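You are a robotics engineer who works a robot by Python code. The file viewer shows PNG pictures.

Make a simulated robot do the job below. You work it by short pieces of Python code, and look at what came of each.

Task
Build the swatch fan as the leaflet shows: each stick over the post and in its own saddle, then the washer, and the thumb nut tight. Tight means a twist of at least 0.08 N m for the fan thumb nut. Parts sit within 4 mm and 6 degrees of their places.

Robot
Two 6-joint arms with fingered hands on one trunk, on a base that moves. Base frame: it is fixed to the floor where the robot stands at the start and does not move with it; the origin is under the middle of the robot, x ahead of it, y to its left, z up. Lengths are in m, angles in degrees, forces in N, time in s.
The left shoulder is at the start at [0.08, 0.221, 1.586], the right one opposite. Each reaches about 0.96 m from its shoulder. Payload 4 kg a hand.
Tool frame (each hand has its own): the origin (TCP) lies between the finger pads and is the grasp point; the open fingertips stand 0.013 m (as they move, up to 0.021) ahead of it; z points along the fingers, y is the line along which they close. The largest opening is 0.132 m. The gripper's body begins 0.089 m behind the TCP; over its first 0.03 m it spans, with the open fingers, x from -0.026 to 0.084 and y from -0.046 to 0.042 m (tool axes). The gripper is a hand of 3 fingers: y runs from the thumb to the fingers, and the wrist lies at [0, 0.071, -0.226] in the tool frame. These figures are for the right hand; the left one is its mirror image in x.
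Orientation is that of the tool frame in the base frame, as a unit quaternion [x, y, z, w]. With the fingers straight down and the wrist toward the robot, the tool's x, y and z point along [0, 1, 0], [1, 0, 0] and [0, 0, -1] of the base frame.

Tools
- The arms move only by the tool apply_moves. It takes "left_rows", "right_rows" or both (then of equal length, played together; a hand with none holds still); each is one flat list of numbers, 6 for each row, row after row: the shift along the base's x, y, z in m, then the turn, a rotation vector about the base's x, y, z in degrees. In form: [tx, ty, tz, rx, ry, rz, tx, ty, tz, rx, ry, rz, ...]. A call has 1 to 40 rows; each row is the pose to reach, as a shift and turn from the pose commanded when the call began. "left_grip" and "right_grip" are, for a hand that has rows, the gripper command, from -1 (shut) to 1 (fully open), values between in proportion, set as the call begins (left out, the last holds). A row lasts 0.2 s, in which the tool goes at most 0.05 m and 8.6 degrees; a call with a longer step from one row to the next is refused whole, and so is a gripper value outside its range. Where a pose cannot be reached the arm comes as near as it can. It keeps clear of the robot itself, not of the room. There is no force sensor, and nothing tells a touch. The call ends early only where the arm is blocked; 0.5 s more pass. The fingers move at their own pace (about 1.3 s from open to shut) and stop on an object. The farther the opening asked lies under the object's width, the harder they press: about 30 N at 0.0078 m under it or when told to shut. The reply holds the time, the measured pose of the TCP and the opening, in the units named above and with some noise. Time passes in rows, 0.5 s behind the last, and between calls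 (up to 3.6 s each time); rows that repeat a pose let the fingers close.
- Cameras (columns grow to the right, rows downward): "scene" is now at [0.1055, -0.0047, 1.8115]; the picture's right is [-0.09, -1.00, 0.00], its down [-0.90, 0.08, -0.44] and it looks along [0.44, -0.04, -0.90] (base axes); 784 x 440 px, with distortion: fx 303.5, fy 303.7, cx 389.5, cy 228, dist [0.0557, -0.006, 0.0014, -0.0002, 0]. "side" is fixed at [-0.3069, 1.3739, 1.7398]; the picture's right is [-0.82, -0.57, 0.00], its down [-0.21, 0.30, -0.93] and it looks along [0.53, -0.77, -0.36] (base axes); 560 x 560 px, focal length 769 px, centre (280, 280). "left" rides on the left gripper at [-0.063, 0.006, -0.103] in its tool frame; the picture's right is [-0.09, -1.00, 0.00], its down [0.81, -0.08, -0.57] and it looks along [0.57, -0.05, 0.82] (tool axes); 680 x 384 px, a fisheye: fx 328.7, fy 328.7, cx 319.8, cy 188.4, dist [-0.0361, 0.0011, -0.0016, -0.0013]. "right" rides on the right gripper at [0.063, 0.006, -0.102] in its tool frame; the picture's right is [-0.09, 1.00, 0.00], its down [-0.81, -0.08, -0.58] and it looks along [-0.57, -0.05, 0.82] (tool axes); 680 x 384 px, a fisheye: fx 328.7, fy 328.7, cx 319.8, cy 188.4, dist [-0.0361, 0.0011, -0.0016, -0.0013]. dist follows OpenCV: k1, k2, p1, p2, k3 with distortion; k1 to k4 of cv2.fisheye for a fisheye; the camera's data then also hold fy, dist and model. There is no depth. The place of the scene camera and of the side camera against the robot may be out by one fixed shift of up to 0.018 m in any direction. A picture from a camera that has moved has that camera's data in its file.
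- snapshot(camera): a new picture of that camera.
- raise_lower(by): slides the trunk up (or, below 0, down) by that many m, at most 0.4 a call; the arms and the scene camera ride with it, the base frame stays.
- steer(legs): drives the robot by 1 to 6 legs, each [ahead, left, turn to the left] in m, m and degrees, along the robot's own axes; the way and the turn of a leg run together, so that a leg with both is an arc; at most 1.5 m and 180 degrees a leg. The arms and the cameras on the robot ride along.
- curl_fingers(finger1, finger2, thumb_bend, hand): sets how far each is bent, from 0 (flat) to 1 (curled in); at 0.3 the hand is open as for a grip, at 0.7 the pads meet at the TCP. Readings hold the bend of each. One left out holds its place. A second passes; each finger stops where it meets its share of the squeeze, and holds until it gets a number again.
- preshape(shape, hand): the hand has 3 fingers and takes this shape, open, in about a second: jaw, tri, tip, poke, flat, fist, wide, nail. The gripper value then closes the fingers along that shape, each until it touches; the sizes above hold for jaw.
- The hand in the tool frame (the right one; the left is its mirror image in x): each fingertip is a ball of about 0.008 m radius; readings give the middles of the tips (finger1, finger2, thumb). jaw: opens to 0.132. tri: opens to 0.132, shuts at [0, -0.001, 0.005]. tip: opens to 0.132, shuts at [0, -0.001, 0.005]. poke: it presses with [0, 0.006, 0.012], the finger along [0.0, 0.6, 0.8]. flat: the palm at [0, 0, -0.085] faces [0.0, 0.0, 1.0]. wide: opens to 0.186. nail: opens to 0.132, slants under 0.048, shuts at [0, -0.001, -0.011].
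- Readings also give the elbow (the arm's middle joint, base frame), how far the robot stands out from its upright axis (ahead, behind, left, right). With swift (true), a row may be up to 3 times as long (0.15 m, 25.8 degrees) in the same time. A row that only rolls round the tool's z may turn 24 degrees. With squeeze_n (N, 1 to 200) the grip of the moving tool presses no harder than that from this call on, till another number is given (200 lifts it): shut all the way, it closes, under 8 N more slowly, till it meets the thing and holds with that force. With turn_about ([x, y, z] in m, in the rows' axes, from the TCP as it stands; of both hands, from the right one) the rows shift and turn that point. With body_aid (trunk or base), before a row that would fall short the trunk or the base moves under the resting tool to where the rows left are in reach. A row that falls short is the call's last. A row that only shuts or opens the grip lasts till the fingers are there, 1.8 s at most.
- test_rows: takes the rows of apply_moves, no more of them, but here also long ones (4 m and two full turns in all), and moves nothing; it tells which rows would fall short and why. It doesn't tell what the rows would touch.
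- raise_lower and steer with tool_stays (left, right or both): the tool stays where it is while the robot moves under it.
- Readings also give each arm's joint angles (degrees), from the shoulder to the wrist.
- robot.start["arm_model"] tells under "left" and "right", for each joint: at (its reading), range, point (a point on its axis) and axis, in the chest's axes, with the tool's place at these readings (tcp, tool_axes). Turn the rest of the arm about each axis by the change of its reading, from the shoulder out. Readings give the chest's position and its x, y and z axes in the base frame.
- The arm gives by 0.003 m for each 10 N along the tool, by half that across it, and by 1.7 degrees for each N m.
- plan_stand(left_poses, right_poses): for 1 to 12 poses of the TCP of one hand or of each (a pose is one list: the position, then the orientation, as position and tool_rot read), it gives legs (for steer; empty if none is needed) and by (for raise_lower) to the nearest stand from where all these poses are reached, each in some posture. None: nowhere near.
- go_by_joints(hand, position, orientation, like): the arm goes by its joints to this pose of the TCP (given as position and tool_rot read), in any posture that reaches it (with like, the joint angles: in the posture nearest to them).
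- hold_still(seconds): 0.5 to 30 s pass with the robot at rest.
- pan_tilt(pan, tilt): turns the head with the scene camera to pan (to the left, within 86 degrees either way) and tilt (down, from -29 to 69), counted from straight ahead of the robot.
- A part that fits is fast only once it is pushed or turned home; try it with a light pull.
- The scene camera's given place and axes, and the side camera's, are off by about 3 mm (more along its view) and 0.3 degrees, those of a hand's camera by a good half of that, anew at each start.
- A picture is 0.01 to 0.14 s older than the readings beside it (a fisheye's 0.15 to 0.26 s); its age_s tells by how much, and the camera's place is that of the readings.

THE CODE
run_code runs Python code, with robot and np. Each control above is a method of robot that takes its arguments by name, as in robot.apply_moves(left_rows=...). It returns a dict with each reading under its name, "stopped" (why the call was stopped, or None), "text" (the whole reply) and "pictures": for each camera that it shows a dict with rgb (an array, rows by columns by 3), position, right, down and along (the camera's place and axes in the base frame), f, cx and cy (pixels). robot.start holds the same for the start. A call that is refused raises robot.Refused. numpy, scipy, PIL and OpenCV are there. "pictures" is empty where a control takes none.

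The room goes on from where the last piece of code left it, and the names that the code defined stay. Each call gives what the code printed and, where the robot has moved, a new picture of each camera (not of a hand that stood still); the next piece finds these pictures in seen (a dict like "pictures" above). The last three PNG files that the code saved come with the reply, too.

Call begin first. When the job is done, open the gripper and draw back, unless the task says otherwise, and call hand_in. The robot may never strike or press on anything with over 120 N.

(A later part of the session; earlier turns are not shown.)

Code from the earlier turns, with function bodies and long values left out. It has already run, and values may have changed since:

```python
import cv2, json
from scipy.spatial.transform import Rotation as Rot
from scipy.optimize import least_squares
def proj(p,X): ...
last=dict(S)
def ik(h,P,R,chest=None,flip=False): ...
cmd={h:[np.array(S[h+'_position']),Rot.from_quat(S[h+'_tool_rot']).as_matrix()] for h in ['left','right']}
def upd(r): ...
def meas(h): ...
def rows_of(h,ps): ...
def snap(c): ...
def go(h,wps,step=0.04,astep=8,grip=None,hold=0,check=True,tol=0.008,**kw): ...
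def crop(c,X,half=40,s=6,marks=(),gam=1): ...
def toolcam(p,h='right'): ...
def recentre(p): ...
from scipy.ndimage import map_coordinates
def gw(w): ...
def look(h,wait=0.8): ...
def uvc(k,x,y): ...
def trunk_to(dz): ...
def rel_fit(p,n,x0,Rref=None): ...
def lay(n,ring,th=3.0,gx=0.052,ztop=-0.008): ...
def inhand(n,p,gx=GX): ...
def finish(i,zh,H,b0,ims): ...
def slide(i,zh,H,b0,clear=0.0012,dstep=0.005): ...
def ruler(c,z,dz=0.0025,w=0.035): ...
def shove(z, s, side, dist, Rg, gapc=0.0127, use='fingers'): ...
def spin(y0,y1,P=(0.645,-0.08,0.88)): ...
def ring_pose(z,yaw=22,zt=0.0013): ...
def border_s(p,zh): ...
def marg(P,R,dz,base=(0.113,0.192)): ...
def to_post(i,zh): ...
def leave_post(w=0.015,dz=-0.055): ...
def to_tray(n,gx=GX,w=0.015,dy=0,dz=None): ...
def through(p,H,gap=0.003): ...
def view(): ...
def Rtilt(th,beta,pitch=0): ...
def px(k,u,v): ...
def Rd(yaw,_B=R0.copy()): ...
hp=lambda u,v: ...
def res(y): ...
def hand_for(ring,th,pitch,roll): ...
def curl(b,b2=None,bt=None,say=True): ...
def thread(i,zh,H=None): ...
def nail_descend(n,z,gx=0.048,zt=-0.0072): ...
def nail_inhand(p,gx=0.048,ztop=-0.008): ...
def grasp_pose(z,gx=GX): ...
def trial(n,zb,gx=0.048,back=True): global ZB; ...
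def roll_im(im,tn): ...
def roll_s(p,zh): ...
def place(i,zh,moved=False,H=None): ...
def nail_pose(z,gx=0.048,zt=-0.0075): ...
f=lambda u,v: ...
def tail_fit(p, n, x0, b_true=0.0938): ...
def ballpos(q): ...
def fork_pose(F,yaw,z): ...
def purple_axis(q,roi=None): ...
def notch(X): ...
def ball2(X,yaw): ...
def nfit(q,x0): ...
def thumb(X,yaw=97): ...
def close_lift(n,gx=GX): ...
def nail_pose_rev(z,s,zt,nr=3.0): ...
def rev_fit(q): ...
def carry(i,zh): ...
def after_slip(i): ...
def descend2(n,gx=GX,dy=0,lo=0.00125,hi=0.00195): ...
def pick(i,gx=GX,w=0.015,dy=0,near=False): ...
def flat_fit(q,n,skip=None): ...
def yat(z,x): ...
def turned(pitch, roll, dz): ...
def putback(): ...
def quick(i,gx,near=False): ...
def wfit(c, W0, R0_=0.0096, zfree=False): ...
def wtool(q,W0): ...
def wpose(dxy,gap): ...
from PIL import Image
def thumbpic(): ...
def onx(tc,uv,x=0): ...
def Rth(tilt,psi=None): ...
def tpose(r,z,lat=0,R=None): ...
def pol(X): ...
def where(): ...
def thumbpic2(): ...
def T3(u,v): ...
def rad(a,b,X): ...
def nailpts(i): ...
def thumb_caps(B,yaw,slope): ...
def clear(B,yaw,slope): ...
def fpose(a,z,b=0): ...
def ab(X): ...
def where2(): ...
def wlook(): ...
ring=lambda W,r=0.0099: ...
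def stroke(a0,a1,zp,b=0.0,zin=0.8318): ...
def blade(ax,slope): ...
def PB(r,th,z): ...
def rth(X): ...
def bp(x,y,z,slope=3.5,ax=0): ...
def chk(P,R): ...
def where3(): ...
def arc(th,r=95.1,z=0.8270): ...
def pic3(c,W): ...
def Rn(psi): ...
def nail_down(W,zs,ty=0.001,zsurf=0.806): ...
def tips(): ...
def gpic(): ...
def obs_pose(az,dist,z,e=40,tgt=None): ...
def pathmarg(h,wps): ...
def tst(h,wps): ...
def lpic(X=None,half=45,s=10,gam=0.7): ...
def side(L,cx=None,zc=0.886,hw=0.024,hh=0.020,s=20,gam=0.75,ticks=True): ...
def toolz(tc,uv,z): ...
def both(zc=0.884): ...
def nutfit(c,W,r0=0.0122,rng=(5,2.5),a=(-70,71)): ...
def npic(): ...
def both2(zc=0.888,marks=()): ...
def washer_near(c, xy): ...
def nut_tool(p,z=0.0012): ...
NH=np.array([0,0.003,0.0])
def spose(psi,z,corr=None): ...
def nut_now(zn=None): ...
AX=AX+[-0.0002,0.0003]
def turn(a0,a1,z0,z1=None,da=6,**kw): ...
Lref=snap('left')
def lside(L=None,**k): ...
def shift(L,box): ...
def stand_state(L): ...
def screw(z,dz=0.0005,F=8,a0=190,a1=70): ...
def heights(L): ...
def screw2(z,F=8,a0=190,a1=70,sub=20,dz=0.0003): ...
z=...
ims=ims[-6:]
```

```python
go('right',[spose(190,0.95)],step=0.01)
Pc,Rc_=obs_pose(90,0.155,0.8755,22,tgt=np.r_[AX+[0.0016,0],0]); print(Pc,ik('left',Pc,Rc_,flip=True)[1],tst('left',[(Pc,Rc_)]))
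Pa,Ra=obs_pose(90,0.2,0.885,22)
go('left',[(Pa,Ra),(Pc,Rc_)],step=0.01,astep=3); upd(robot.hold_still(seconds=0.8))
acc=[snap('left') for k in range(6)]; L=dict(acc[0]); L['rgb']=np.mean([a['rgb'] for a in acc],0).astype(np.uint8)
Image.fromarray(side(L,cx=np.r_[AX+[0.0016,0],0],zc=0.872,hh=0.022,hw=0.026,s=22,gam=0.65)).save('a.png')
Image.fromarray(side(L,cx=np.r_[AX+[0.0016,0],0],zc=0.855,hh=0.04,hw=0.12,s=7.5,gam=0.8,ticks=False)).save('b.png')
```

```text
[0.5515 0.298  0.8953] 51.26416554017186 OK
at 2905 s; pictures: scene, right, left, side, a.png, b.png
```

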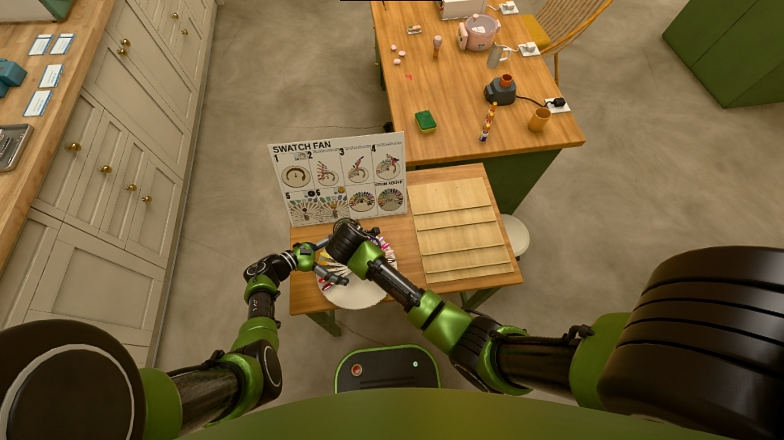

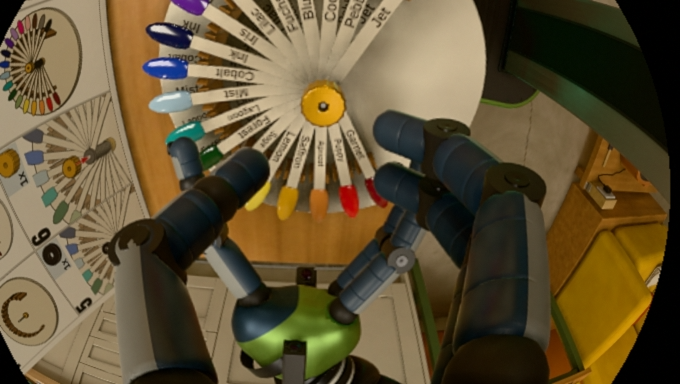

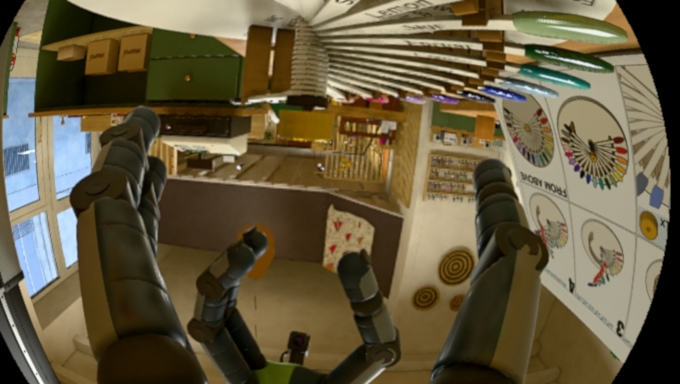

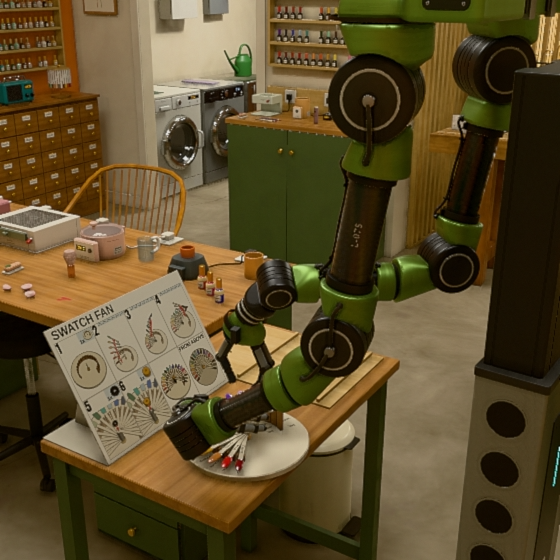

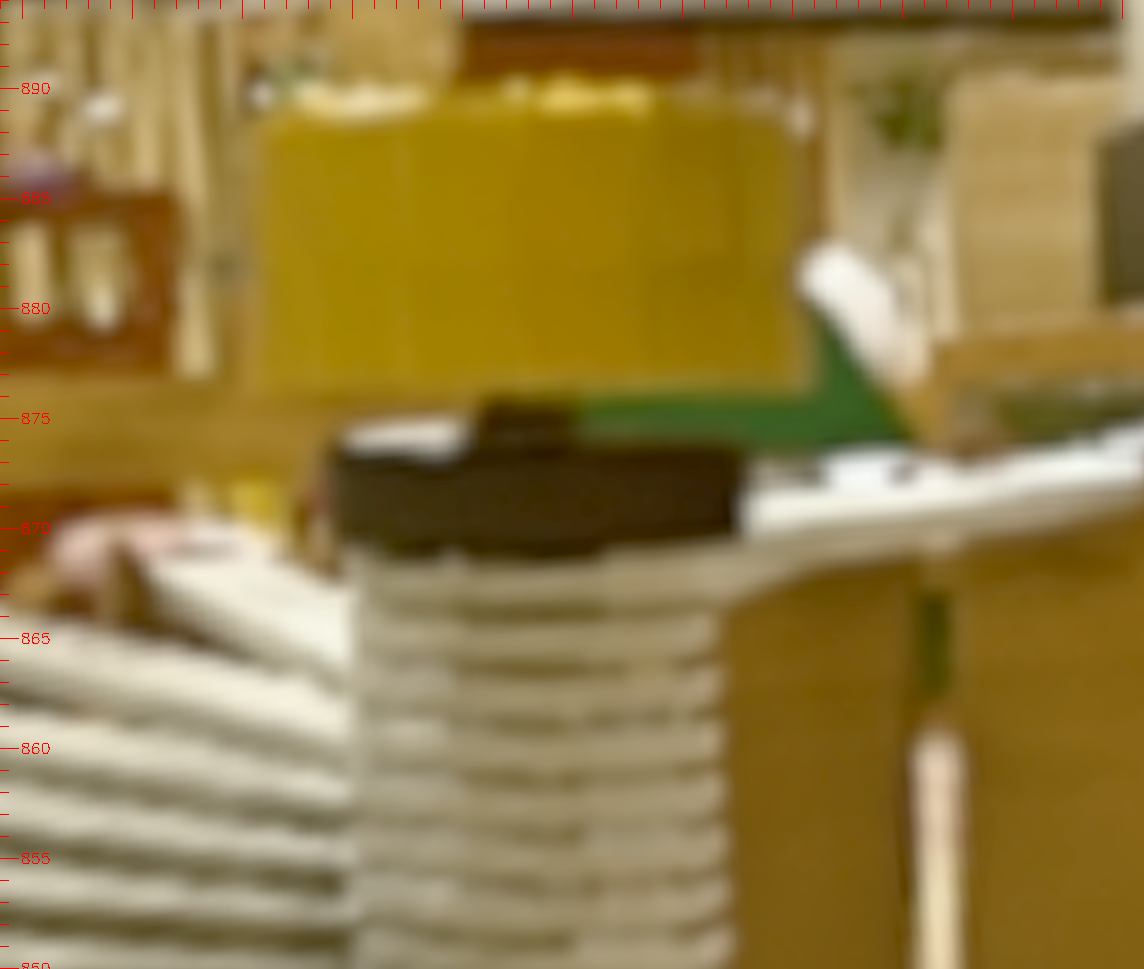

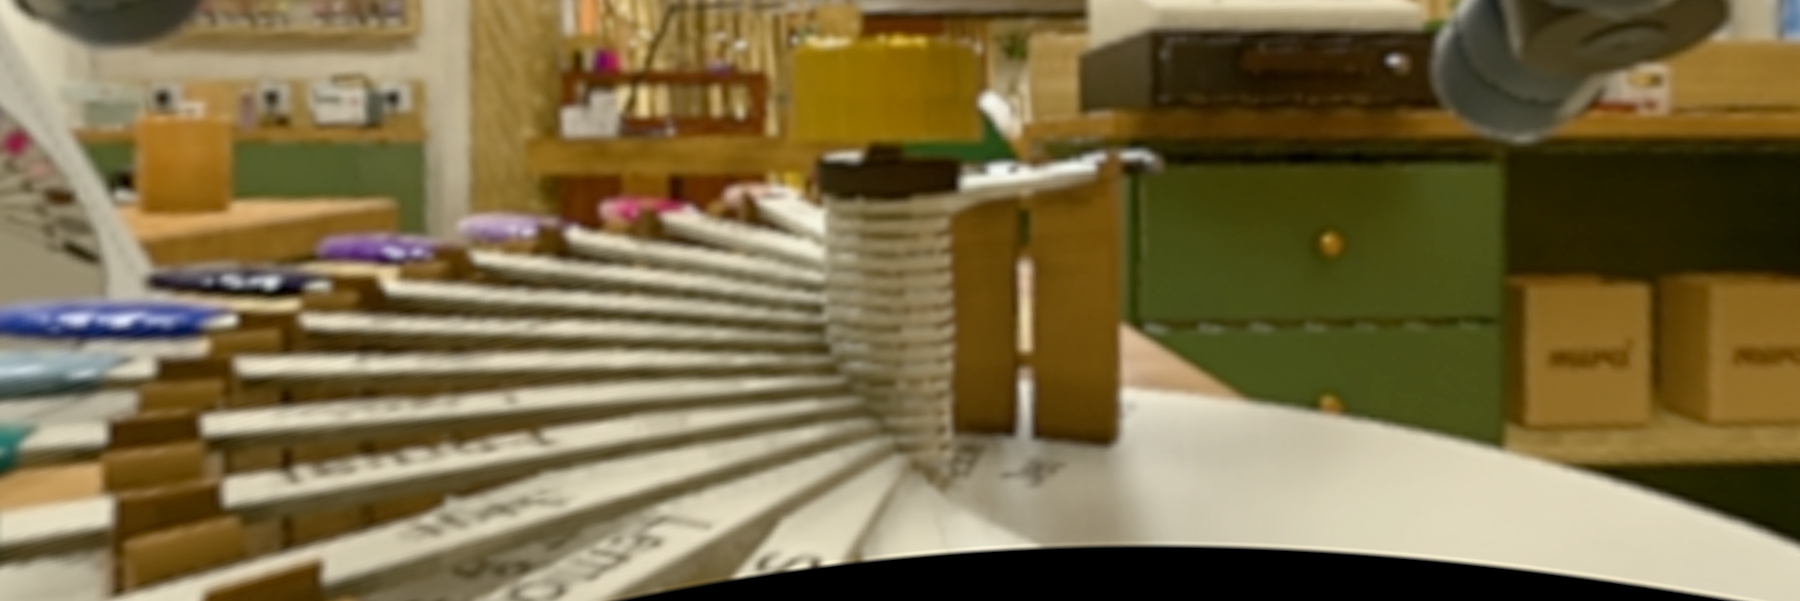

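```python
Pc,Rc_=obs_pose(90,0.195,0.877,27,tgt=np.r_[AX+[0.0016,0],0]); go('left',[(Pc,Rc_)],step=0.01,astep=3)
ZN=0.8897
go('right',[spose(190,0.8885)],step=0.008)
E=[]
for k in range(3):
    t,X,Pe,Re,c,sc_=nut_now(); E.append(Re@(t-[NH[0],NH[1],t[2]]))
print(np.round(np.array(E)*1000,1)); AX=AX+np.mean(E,0)[:2]; go('right',[spose(190,0.8885)]); upd(robot.hold_still(seconds=0.6))
Lref=snap('left'); Image.fromarray(Lref['rgb']).save('b.png')
def lobes(c,X,r0=0.0105,r1=0.0135,n=16,arcs=((-55,55),)):
    # phase of the knurl along the far rim of the nut's top, as a world angle modulo 360/n
    d=X[:2]-c['position'][:2]; a0=np.arctan2(d[1],d[0]); t=a0+np.radians(np.arange(-45,45,0.75)); rs=np.arange(r0,r1,0.0001)
    Pp=np.array([[X+r*np.array([np.cos(a),np.sin(a),0]) for r in rs] for a in t]); uv=proj(c,Pp.reshape(-1,3))
    g=map_coordinates(c['rgb'][...,2].astype(float),[uv[:,1],uv[:,0]],order=1).reshape(len(t),len(rs)); return g,t
t,X,Pe,Re,c,sc_=nut_now(); print((t*1000).round(1))
Image.fromarray(crop(c,X,45,9,gam=0.8)[0]).save('a.png')
```

```text
[[1.7 1.3 0. ]
 [1.7 1.3 0. ]
 [1.7 1.3 0. ]]
[-0.4  3.   4.4]
at 2913 s; pictures: scene, right, left, side, b.png, a.png
```

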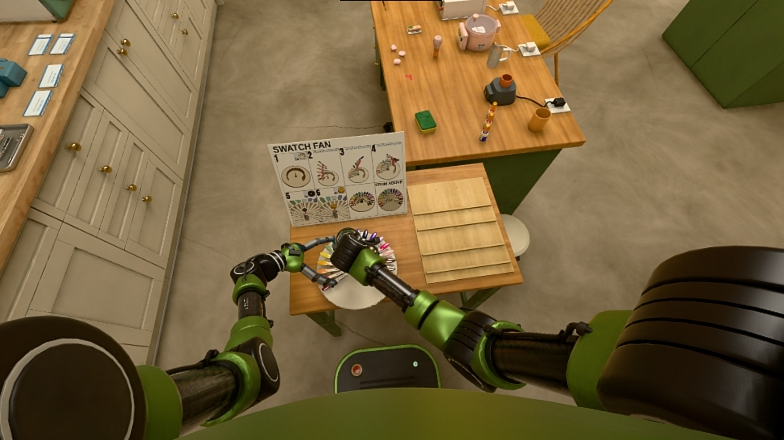

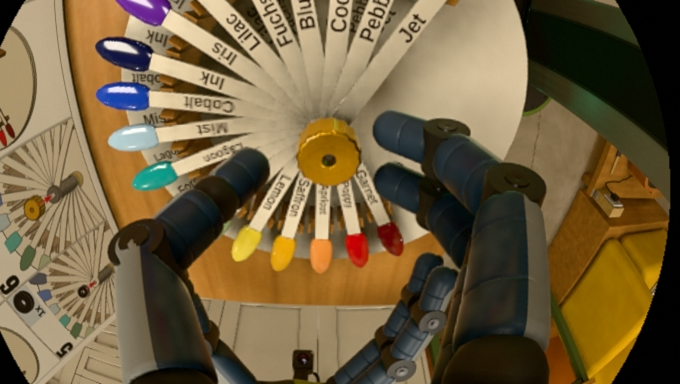

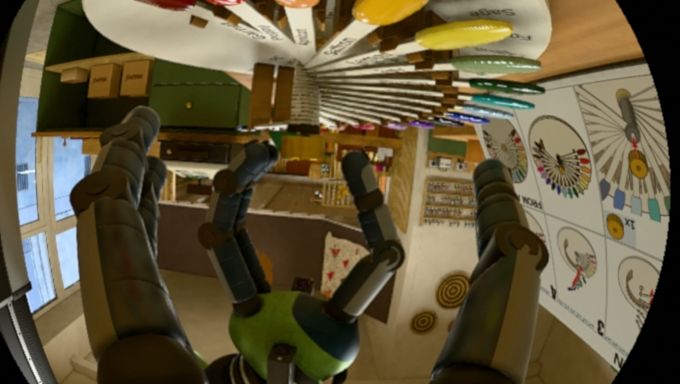

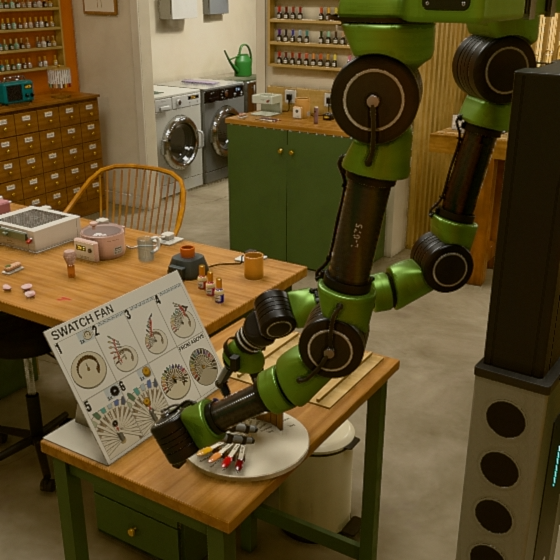

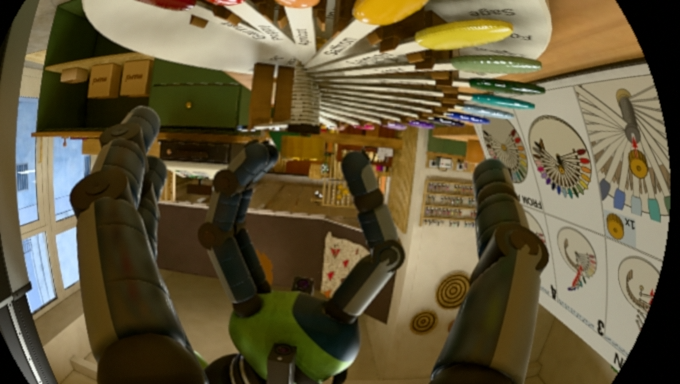

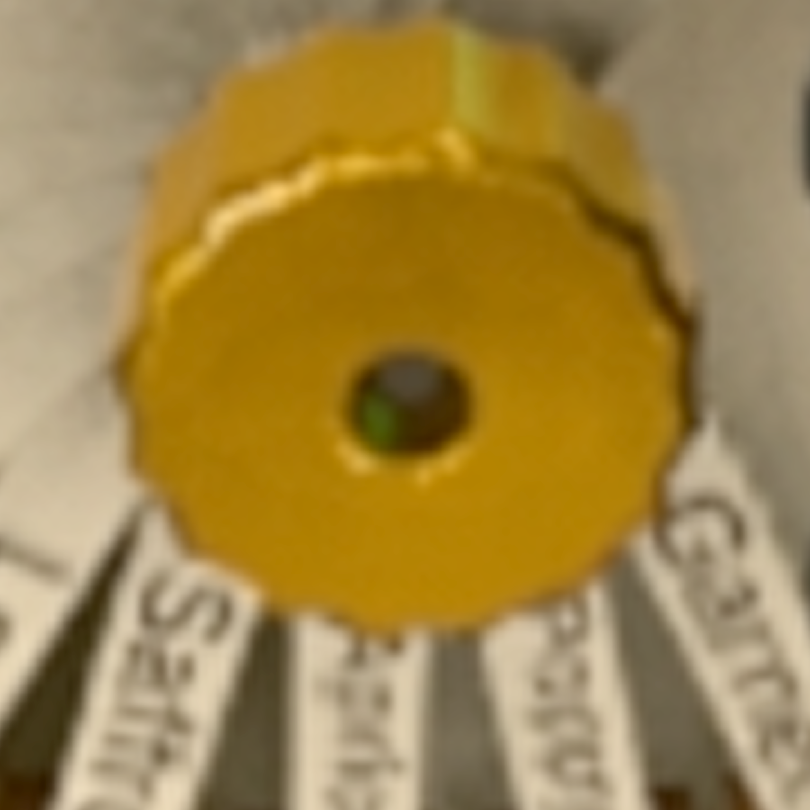

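```python
print('drift',(recentre(look('right'))*1000).round(1),meas('right')[0],last['trunk travel left (down, up)'],np.degrees(Rot.from_matrix(cmd['right'][1]@Rd(190).T).as_rotvec()).round(1))
t,X,Pe,Re,c,sc_=nut_now(); AX=X[:2].copy()
def settle(psi,z):
    global AX
    go('right',[spose(psi,z)],step=0.004); recentre(look('right')); go('right',[spose(psi,z)],step=0.004)
    t,X,Pe,Re,c,sc_=nut_now(); e=Re@(t-[NH[0],NH[1],t[2]])
    if np.linalg.norm(e)>0.0005:
        AX=AX+e[:2]; go('right',[spose(psi,z)],step=0.004); t,X,Pe,Re,c,sc_=nut_now()
    print('settled: nut in tool',(t*1000).round(1),'z',Pe[2].round(4)); return X,c
def topview(c,X,s=14,hw=0.017):
    a=np.arange(-hw,hw,0.001/s); A,B=np.meshgrid(a,-a); uv=proj(c,np.c_[X[0]+A.ravel(),X[1]+B.ravel(),np.full(A.size,X[2])]).astype(np.float32)
    im=cv2.remap(c['rgb'],uv[:,0].reshape(A.shape),uv[:,1].reshape(A.shape),cv2.INTER_CUBIC); n=im.shape[0]//2
    for k in range(0,360,45): cv2.line(im,(int(n+9*s*np.cos(np.radians(k))),int(n-9*s*np.sin(np.radians(k)))),(int(n+11*s*np.cos(np.radians(k))),int(n-11*s*np.sin(np.radians(k)))),(255,0,0),1)
    return im
def knurl(c,X):
    # phase of the 16 ribs along the far rim, world degrees modulo 22.5
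    d=X[:2]-c['position'][:2]; a0=np.arctan2(d[1],d[0]); t=a0+np.radians(np.arange(-33.75,33.75,0.75)); rs=np.arange(0.0105,0.0135,0.0001)
    Pp=X+rs[None,:,None]*np.c_[np.cos(t),np.sin(t),0*t][:,None,:]; uv=proj(c,Pp.reshape(-1,3))
    f=lambda k:map_coordinates(c['rgb'][...,k].astype(float),[uv[:,1],uv[:,0]],order=1).reshape(len(t),len(rs))
    g=np.clip(1.6-f(2)/(f(0)+1)*3,0,1).sum(1); g=g-np.polyval(np.polyfit(t-a0,g,2),t-a0); zc=(g*np.exp(16j*t)).mean()
    return round(np.degrees(np.angle(zc))/16%22.5,1),round(abs(zc),2)
X,c=settle(190,0.8885); print(knurl(c,X))
NB=(330,0,530,60)
def tryturn(F,n=4,da=5,a0=190,z=0.8885):
    s0=np.array(shift(snap('left'),NB)); ims=[]
    go('right',[spose(a0,z)],grip=-1,squeeze_n=F,hold=7,check=False); a=a0
    for k in range(n+1):
        if k: turn(a,a-da,z,da=2.5,check=False); a-=da
        t,X,Pe,Re,c,sc_=nut_now(); L=snap('left'); s=np.array(shift(L,NB))-s0; ims.append(topview(c,X,s=11))
        print(a,'knurl',knurl(c,X),'stand px',s.round(1),'w',last['right_gripper_width'],'tool',(t*1000).round(1),tips())
        if np.abs(s).max()>12: break
    go('right',[spose(a,z)],grip=gw(0.040),hold=4,check=False); turn(a,a0,z,da=8,check=False)
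    t,X,Pe,Re,c,sc_=nut_now(); L=snap('left'); print('released: knurl',knurl(c,X),'stand',shift(L,NB),shift(L,(280,60,335,125)))
    Image.fromarray(np.hstack(ims[:5])).save('a.png')
tryturn(8)
```

```text
drift [ 0.1 -0.3  5.6] [0.5491 0.2648 0.8943] [-0.833, 0.007] [-0.2 -0.4 -0.1]
settled: nut in tool [ 0.4  3.4 -2.3] z 0.8874
(19.1, 1.78)
190 knurl (19.3, 1.89) stand px [-0.1 -0.4] w 0.0206 tool [ 0.6  3.4 -2.6] [[11.9, 18.6, 4.9], [-12.7, 17.3, 4.8], [-0.4, -16.7, 2.8]]
185 knurl (0.8, 1.77) stand px [-0.2  0. ] w 0.0207 tool [ 0.2  3.2 -2.1] [[11.9, 18.6, 4.9], [-12.7, 17.3, 4.8], [-0.3, -15.7, 3.0]]
180 knurl (18.0, 0.97) stand px [-0.1  0.1] w 0.0196 tool [-0.1  3.  -1.5] [[12.4, 17.9, 4.9], [-12.7, 17.3, 4.8], [0.2, -15.6, 3.8]]
175 knurl (0.1, 1.54) stand px [-0.1  0.1] w 0.0194 tool [-0.8  3.  -0.5] [[12.4, 17.9, 4.9], [-12.7, 17.3, 4.8], [0.2, -15.6, 3.8]]
170 knurl (17.5, 1.11) stand px [-0.3  0.2] w 0.0194 tool [-0.5  2.9 -0.5] [[12.4, 17.9, 4.9], [-12.7, 17.3, 4.8], [0.2, -15.6, 3.8]]
released: knurl (18.6, 1.87) stand (0.0, 0.1) (-0.3, 0.0)
at 2934 s; pictures: scene, right, side, a.png
```

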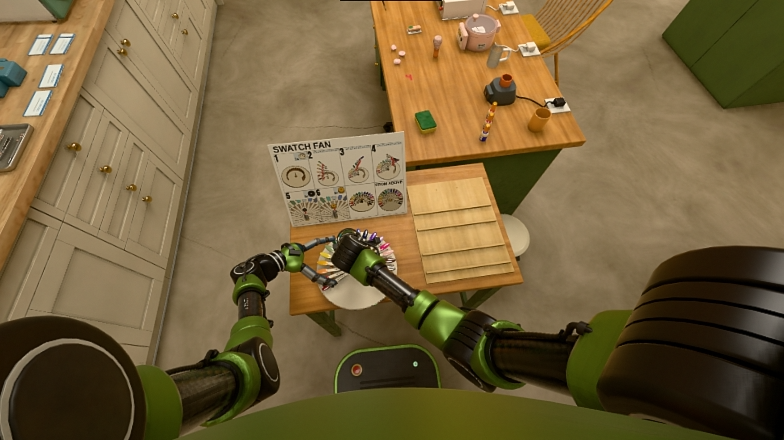

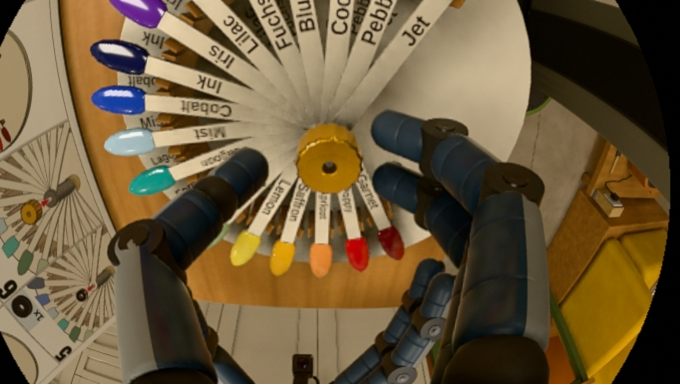

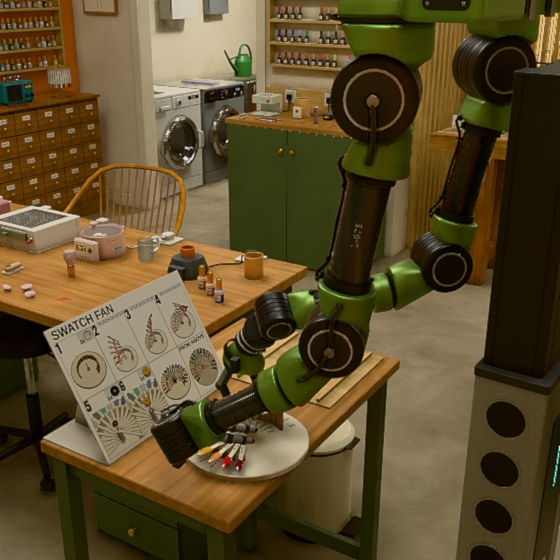

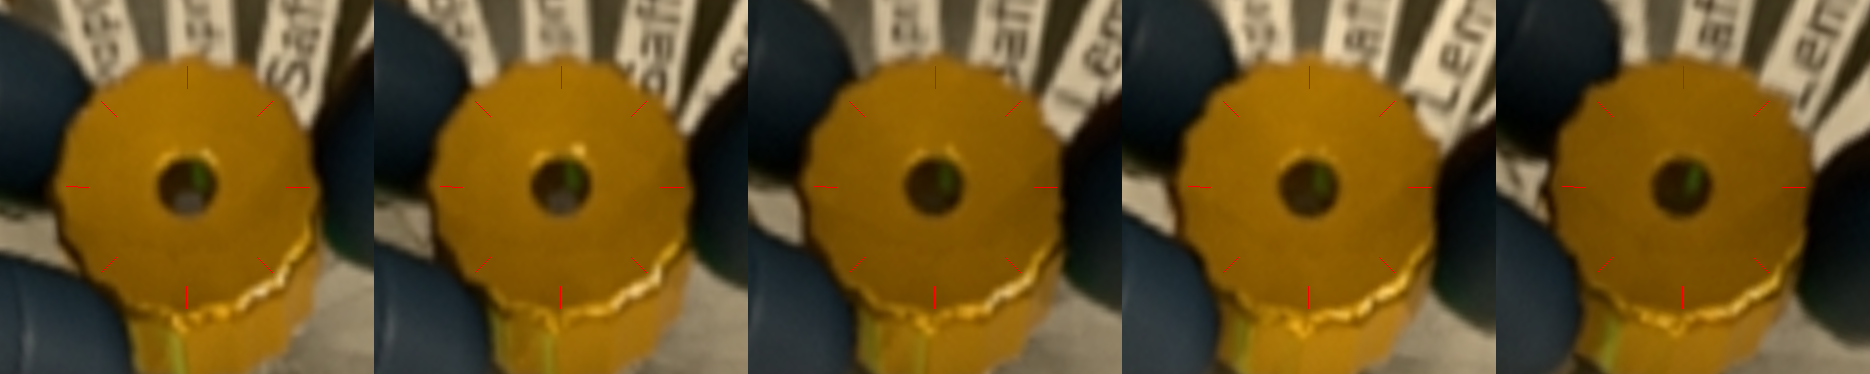

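```python
X,c=settle(190,0.8885); print(knurl(c,X)); a_before=topview(c,X)
tryturn(15)
t,X,Pe,Re,c,sc_=nut_now(); Image.fromarray(np.hstack([a_before,topview(c,X)])).save('b.png')
```

```text
settled: nut in tool [ 0.6  2.9 -1.9] z 0.8878
(18.9, 1.42)
190 knurl (18.4, 1.87) stand px [-0.2  0.1] w 0.0185 tool [ 0.6  3.  -2.3] [[11.6, 17.8, 4.9], [-12.0, 17.3, 5.1], [0.5, -16.3, 2.9]]
185 knurl (0.3, 1.45) stand px [ 0.  -0.3] w 0.0176 tool [ 0.4  2.7 -1.7] [[11.6, 17.8, 4.9], [-12.0, 16.0, 5.4], [0.3, -15.2, 4.2]]
180 knurl (18.0, 1.0) stand px [ 0.  -0.3] w 0.0176 tool [ 0.6  2.5 -1.7] [[11.9, 16.5, 5.0], [-12.0, 16.0, 5.4], [0.3, -15.2, 4.2]]
175 knurl (0.7, 1.49) stand px [-0.2 -0.3] w 0.0176 tool [ 0.6  2.3 -2.2] [[11.9, 16.5, 5.0], [-12.2, 17.3, 5.1], [0.3, -15.2, 4.2]]
170 knurl (17.1, 1.11) stand px [-0.2  0.3] w 0.0176 tool [ 0.7  2.3 -2.2] [[11.9, 16.5, 5.0], [-11.3, 16.3, 5.4], [0.3, -15.2, 4.2]]
released: knurl (18.8, 1.6) stand (0.1, 0.1) (-0.1, -0.0)
at 2953 s; pictures: scene, side, a.png, b.png
```

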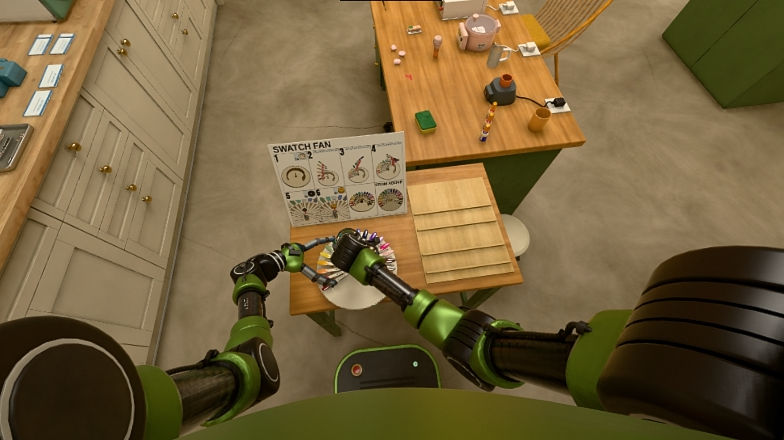

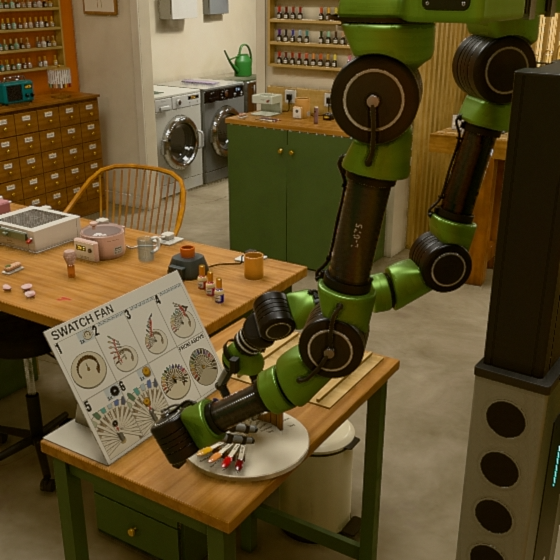

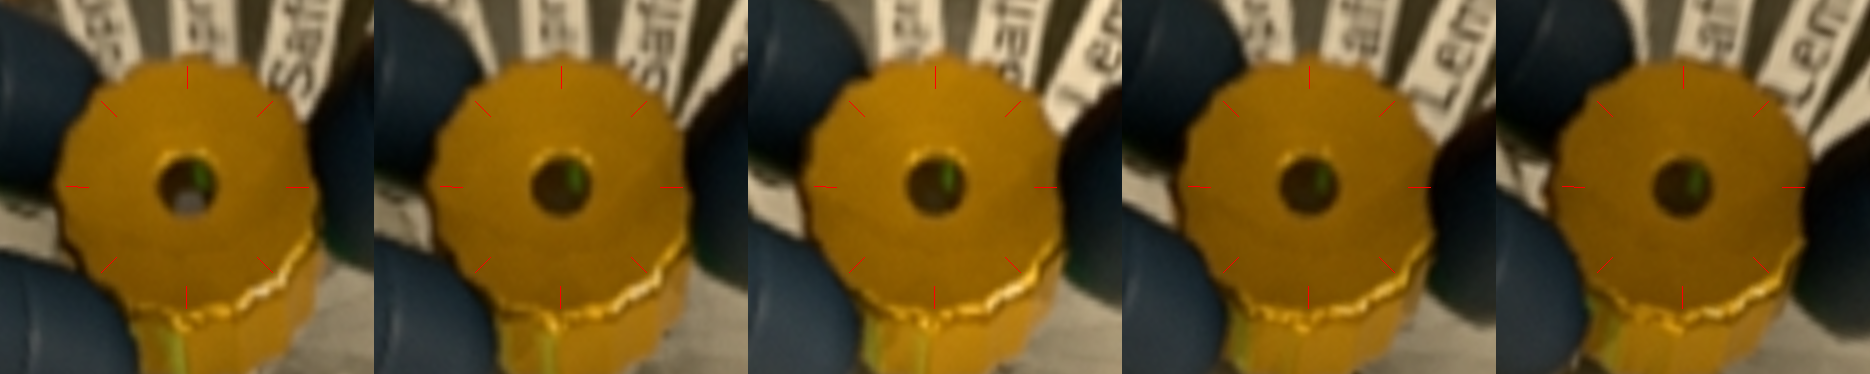

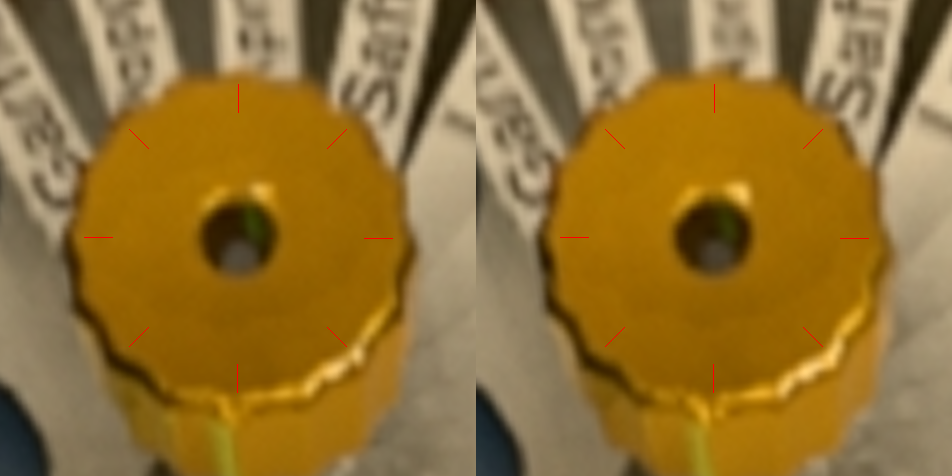

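```python
X,c=settle(190,0.8885); print(knurl(c,X)); a_before=topview(c,X)
tryturn(30)
t,X,Pe,Re,c,sc_=nut_now(); Image.fromarray(np.hstack([a_before,topview(c,X)])).save('b.png')
```

```text
settled: nut in tool [-0.2  2.9 -0.4] z 0.8893
(19.2, 1.48)
190 knurl (18.2, 1.8) stand px [-0.2  0.1] w 0.0177 tool [-0.4  3.1 -0.9] [[12.2, 17.7, 5.0], [-11.2, 16.3, 5.4], [-0.1, -15.1, 3.3]]
185 knurl (1.1, 1.4) stand px [-0.1 -0.4] w 0.0176 tool [-0.4  2.9 -2. ] [[12.2, 17.7, 5.0], [-11.2, 16.3, 5.4], [-0.1, -15.1, 3.3]]
180 knurl (15.4, 0.76) stand px [-0.1 -0.3] w 0.0178 tool [-0.7  2.8 -1.5] [[11.7, 17.0, 4.3], [-11.2, 16.3, 5.4], [-0.1, -15.1, 3.3]]
175 knurl (0.1, 1.9) stand px [-0.1  0. ] w 0.0177 tool [-0.7  2.7 -1.7] [[12.1, 15.6, 4.0], [-11.2, 16.3, 5.4], [-0.1, -15.1, 3.3]]
170 knurl (17.9, 0.91) stand px [-0.3  0.3] w 0.0177 tool [-0.5  2.8 -1.4] [[12.1, 15.6, 4.0], [-11.2, 16.3, 5.4], [-0.1, -15.1, 3.3]]
released: knurl (19.6, 1.64) stand (0.0, 0.1) (-0.1, -0.0)
at 2972 s; pictures: scene, side, a.png, b.png
```

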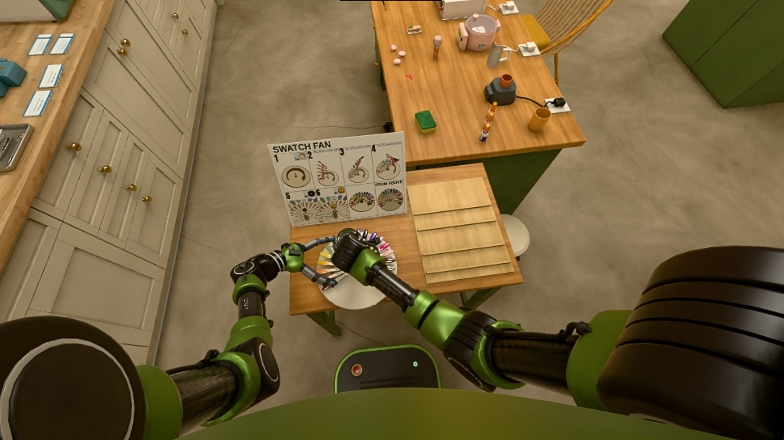

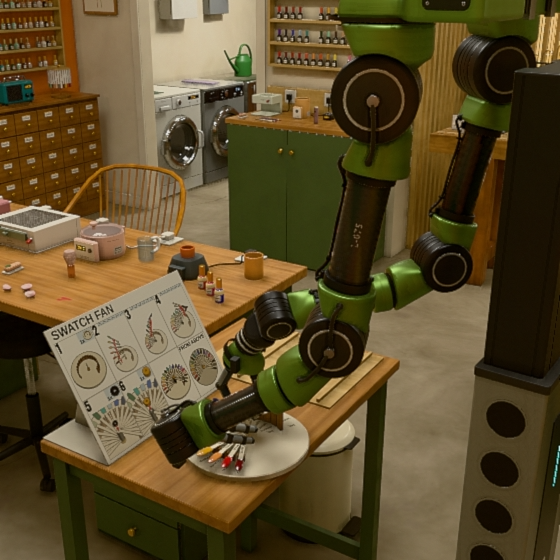

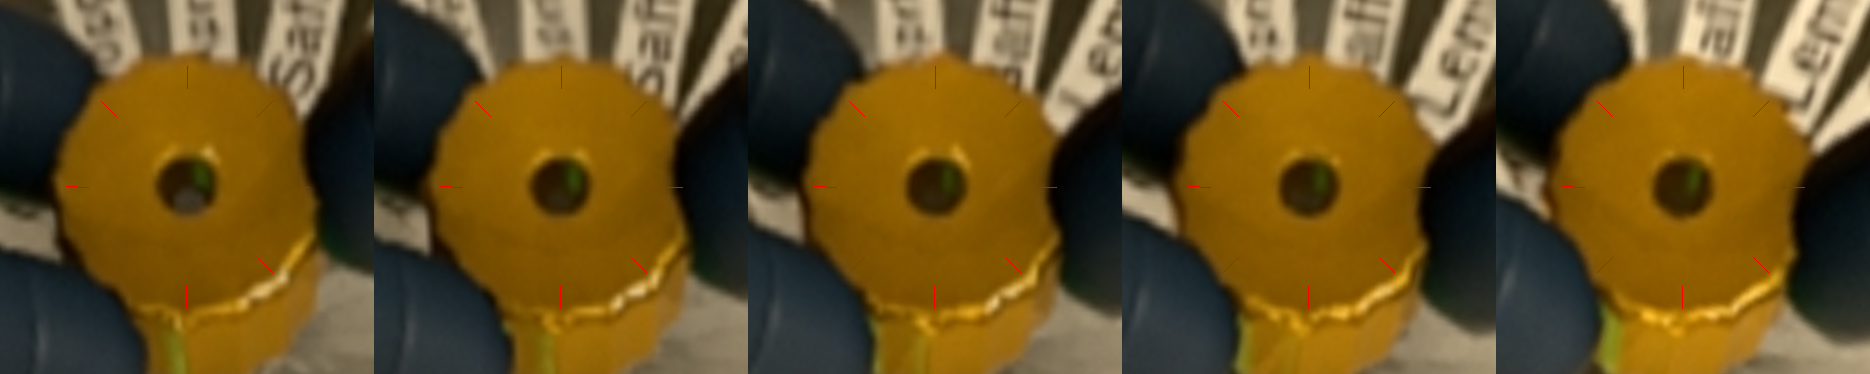

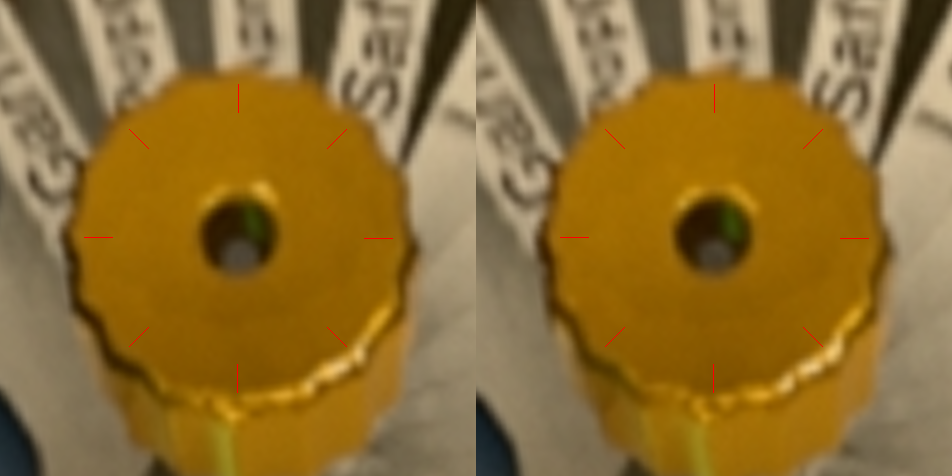

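```python
def yaw_between(qa,qb):
    # yaw of the hand in picture b against picture a, from the fan and table seen by the hand camera
    ga,gb=[cv2.cvtColor(q['rgb'],cv2.COLOR_RGB2GRAY) for q in (qa,qb)]
    m=np.zeros_like(ga); m[3:105,110:520]=255; m[100:195,90:185]=255; m[215:275,240:345]=255
    p0=cv2.goodFeaturesToTrack(ga,250,0.02,5,mask=m); p1,st,_=cv2.calcOpticalFlowPyrLK(ga,gb,p0,None,winSize=(15,15),maxLevel=3); ok=st[:,0]==1
    tc=toolcam(qa); A=np.array([toolz(tc,u,0.035) for u in p0[ok,0]]); uv=p1[ok,0]
    f=lambda v:(proj(tc,(A-v[:3]/1000)@Rot.from_rotvec(np.radians(v[3:])).as_matrix())-uv).ravel()
    s=least_squares(lambda v:np.r_[f(v)/0.2,v[3:5]/0.3],np.zeros(6),loss='cauchy'); return s.x.round(2)
def windup(F,da=2.5):
    z=0.8885
    if F: go('right',[spose(190,z)],grip=-1,squeeze_n=F,hold=7,check=False)
    r=None; n=int(round(20/da)); ps=[spose(190-20*k/n,z) for k in range(1,n+1)]
    r=upd(robot.apply_moves(right_rows=rows_of('right',ps))); cmd['right']=[ps[-1][0].copy(),ps[-1][1].copy()]
    q0=r['pictures'].get('right') or snap('right'); y=np.degrees(Rot.from_matrix(meas('right')[1]@Rd(170).T).as_rotvec())[2]
    upd(robot.hold_still(seconds=0.5)); q1=snap('right'); s=shift(snap('left'),NB)
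    go('right',[spose(170,z)],grip=gw(0.040),hold=4,check=False); upd(robot.hold_still(seconds=0.5)); q2=snap('right')
    turn(170,190,z,da=8,check=False); return q0,q1,q2,y,s
RES=[(F,windup(F)) for F in (0,0,30,0,30)]
for F,(q0,q1,q2,y,s) in RES: print(F,'vs first open run',yaw_between(RES[0][1][1],q0),yaw_between(RES[0][1][1],q1)[5],'| held vs released',yaw_between(q2,q0)[5],yaw_between(q2,q1)[5],'reading',round(y,2),s)
t,X,Pe,Re,c,sc_=nut_now(); print(knurl(c,X),(t*1000).round(1))
```

```text
0 vs first open run [ 0.08 -0.07  0.31 -0.08 -0.18 -1.18] 0.0 | held vs released -1.18 0.01 reading 0.34 (0.1, 0.2)
0 vs first open run [-0.7  -0.34  0.9   0.19 -0.29 -0.52] 0.12 | held vs released -0.66 0.01 reading 0.02 (0.0, 0.3)
30 vs first open run [ 3.77 -0.75  1.01 -0.24 -0.3  -1.94] -0.35 | held vs released -2.04 -0.49 reading 0.59 (0.9, -1.2)
0 vs first open run [-0.05  0.02  0.56  0.01 -0.46 -0.86] -0.2 | held vs released -0.65 0.01 reading 0.51 (0.0, 0.2)
30 vs first open run [ 1.13 -0.55  1.26 -0.32 -0.21 -2.02] -0.84 | held vs released -2.13 -0.95 reading 1.08 (0.2, -0.3)
(19.3, 1.91) [-0.5  2.5 -0.8]
at 3007 s; pictures: scene, side
```

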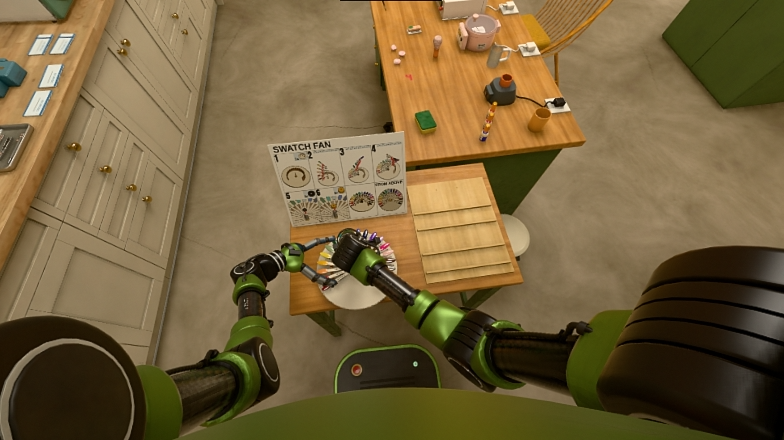

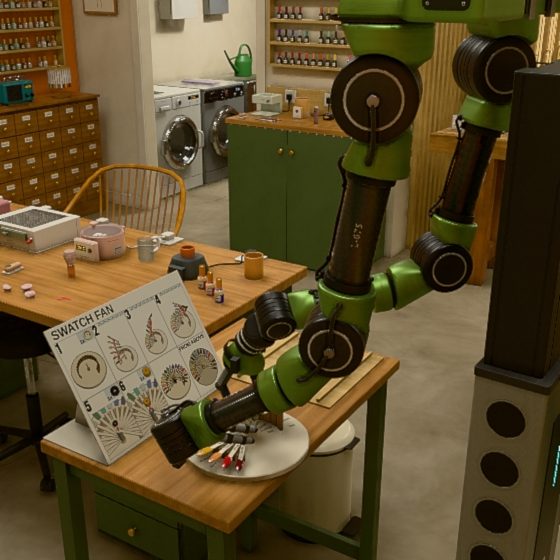

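```python
recentre(look('right'))
go('right',[spose(190,0.96)],step=0.01)
go('left',[(Pc+[0,0.10,0.04],Rc_),(Pc+[0,0.2,0.05],Rc_)],step=0.025)
go('right',[(np.array([0.56,0.02,1.0]),Rd(150))],step=0.03)
S0=robot.start['pictures']; print(S0.keys())
sc=snap('scene'); sd=snap('side')
def ortho(c,z=0.818,x0=0.38,x1=0.80,y0=0.0,y1=0.5,s=1.8):
    xs=np.arange(x1,x0,-0.001/s); ys=np.arange(y1,y0,-0.001/s); Y,X=np.meshgrid(ys,xs); uv=proj(c,np.c_[X.ravel(),Y.ravel(),np.full(X.size,z)]).astype(np.float32)
    im=cv2.remap(c['rgb'],uv[:,0].reshape(X.shape),uv[:,1].reshape(X.shape),cv2.INTER_CUBIC)
    cv2.circle(im,(int((y1-AX[1])*1000*s),int((x1-AX[0])*1000*s)),int(133.6*s),(255,0,0),1); return im
Image.fromarray(np.hstack([ortho(S0['scene']),ortho(sc)])).save('a.png')
Image.fromarray(np.hstack([cv2.resize(x['rgb'][330:540,30:410],None,fx=2.4,fy=2.4,interpolation=cv2.INTER_CUBIC) for x in (S0['side'],sd)])).save('b.png')
```

```text
dict_keys(['scene', 'right', 'left', 'side'])
at 3015 s; pictures: scene, right, left, side, a.png, b.png
```

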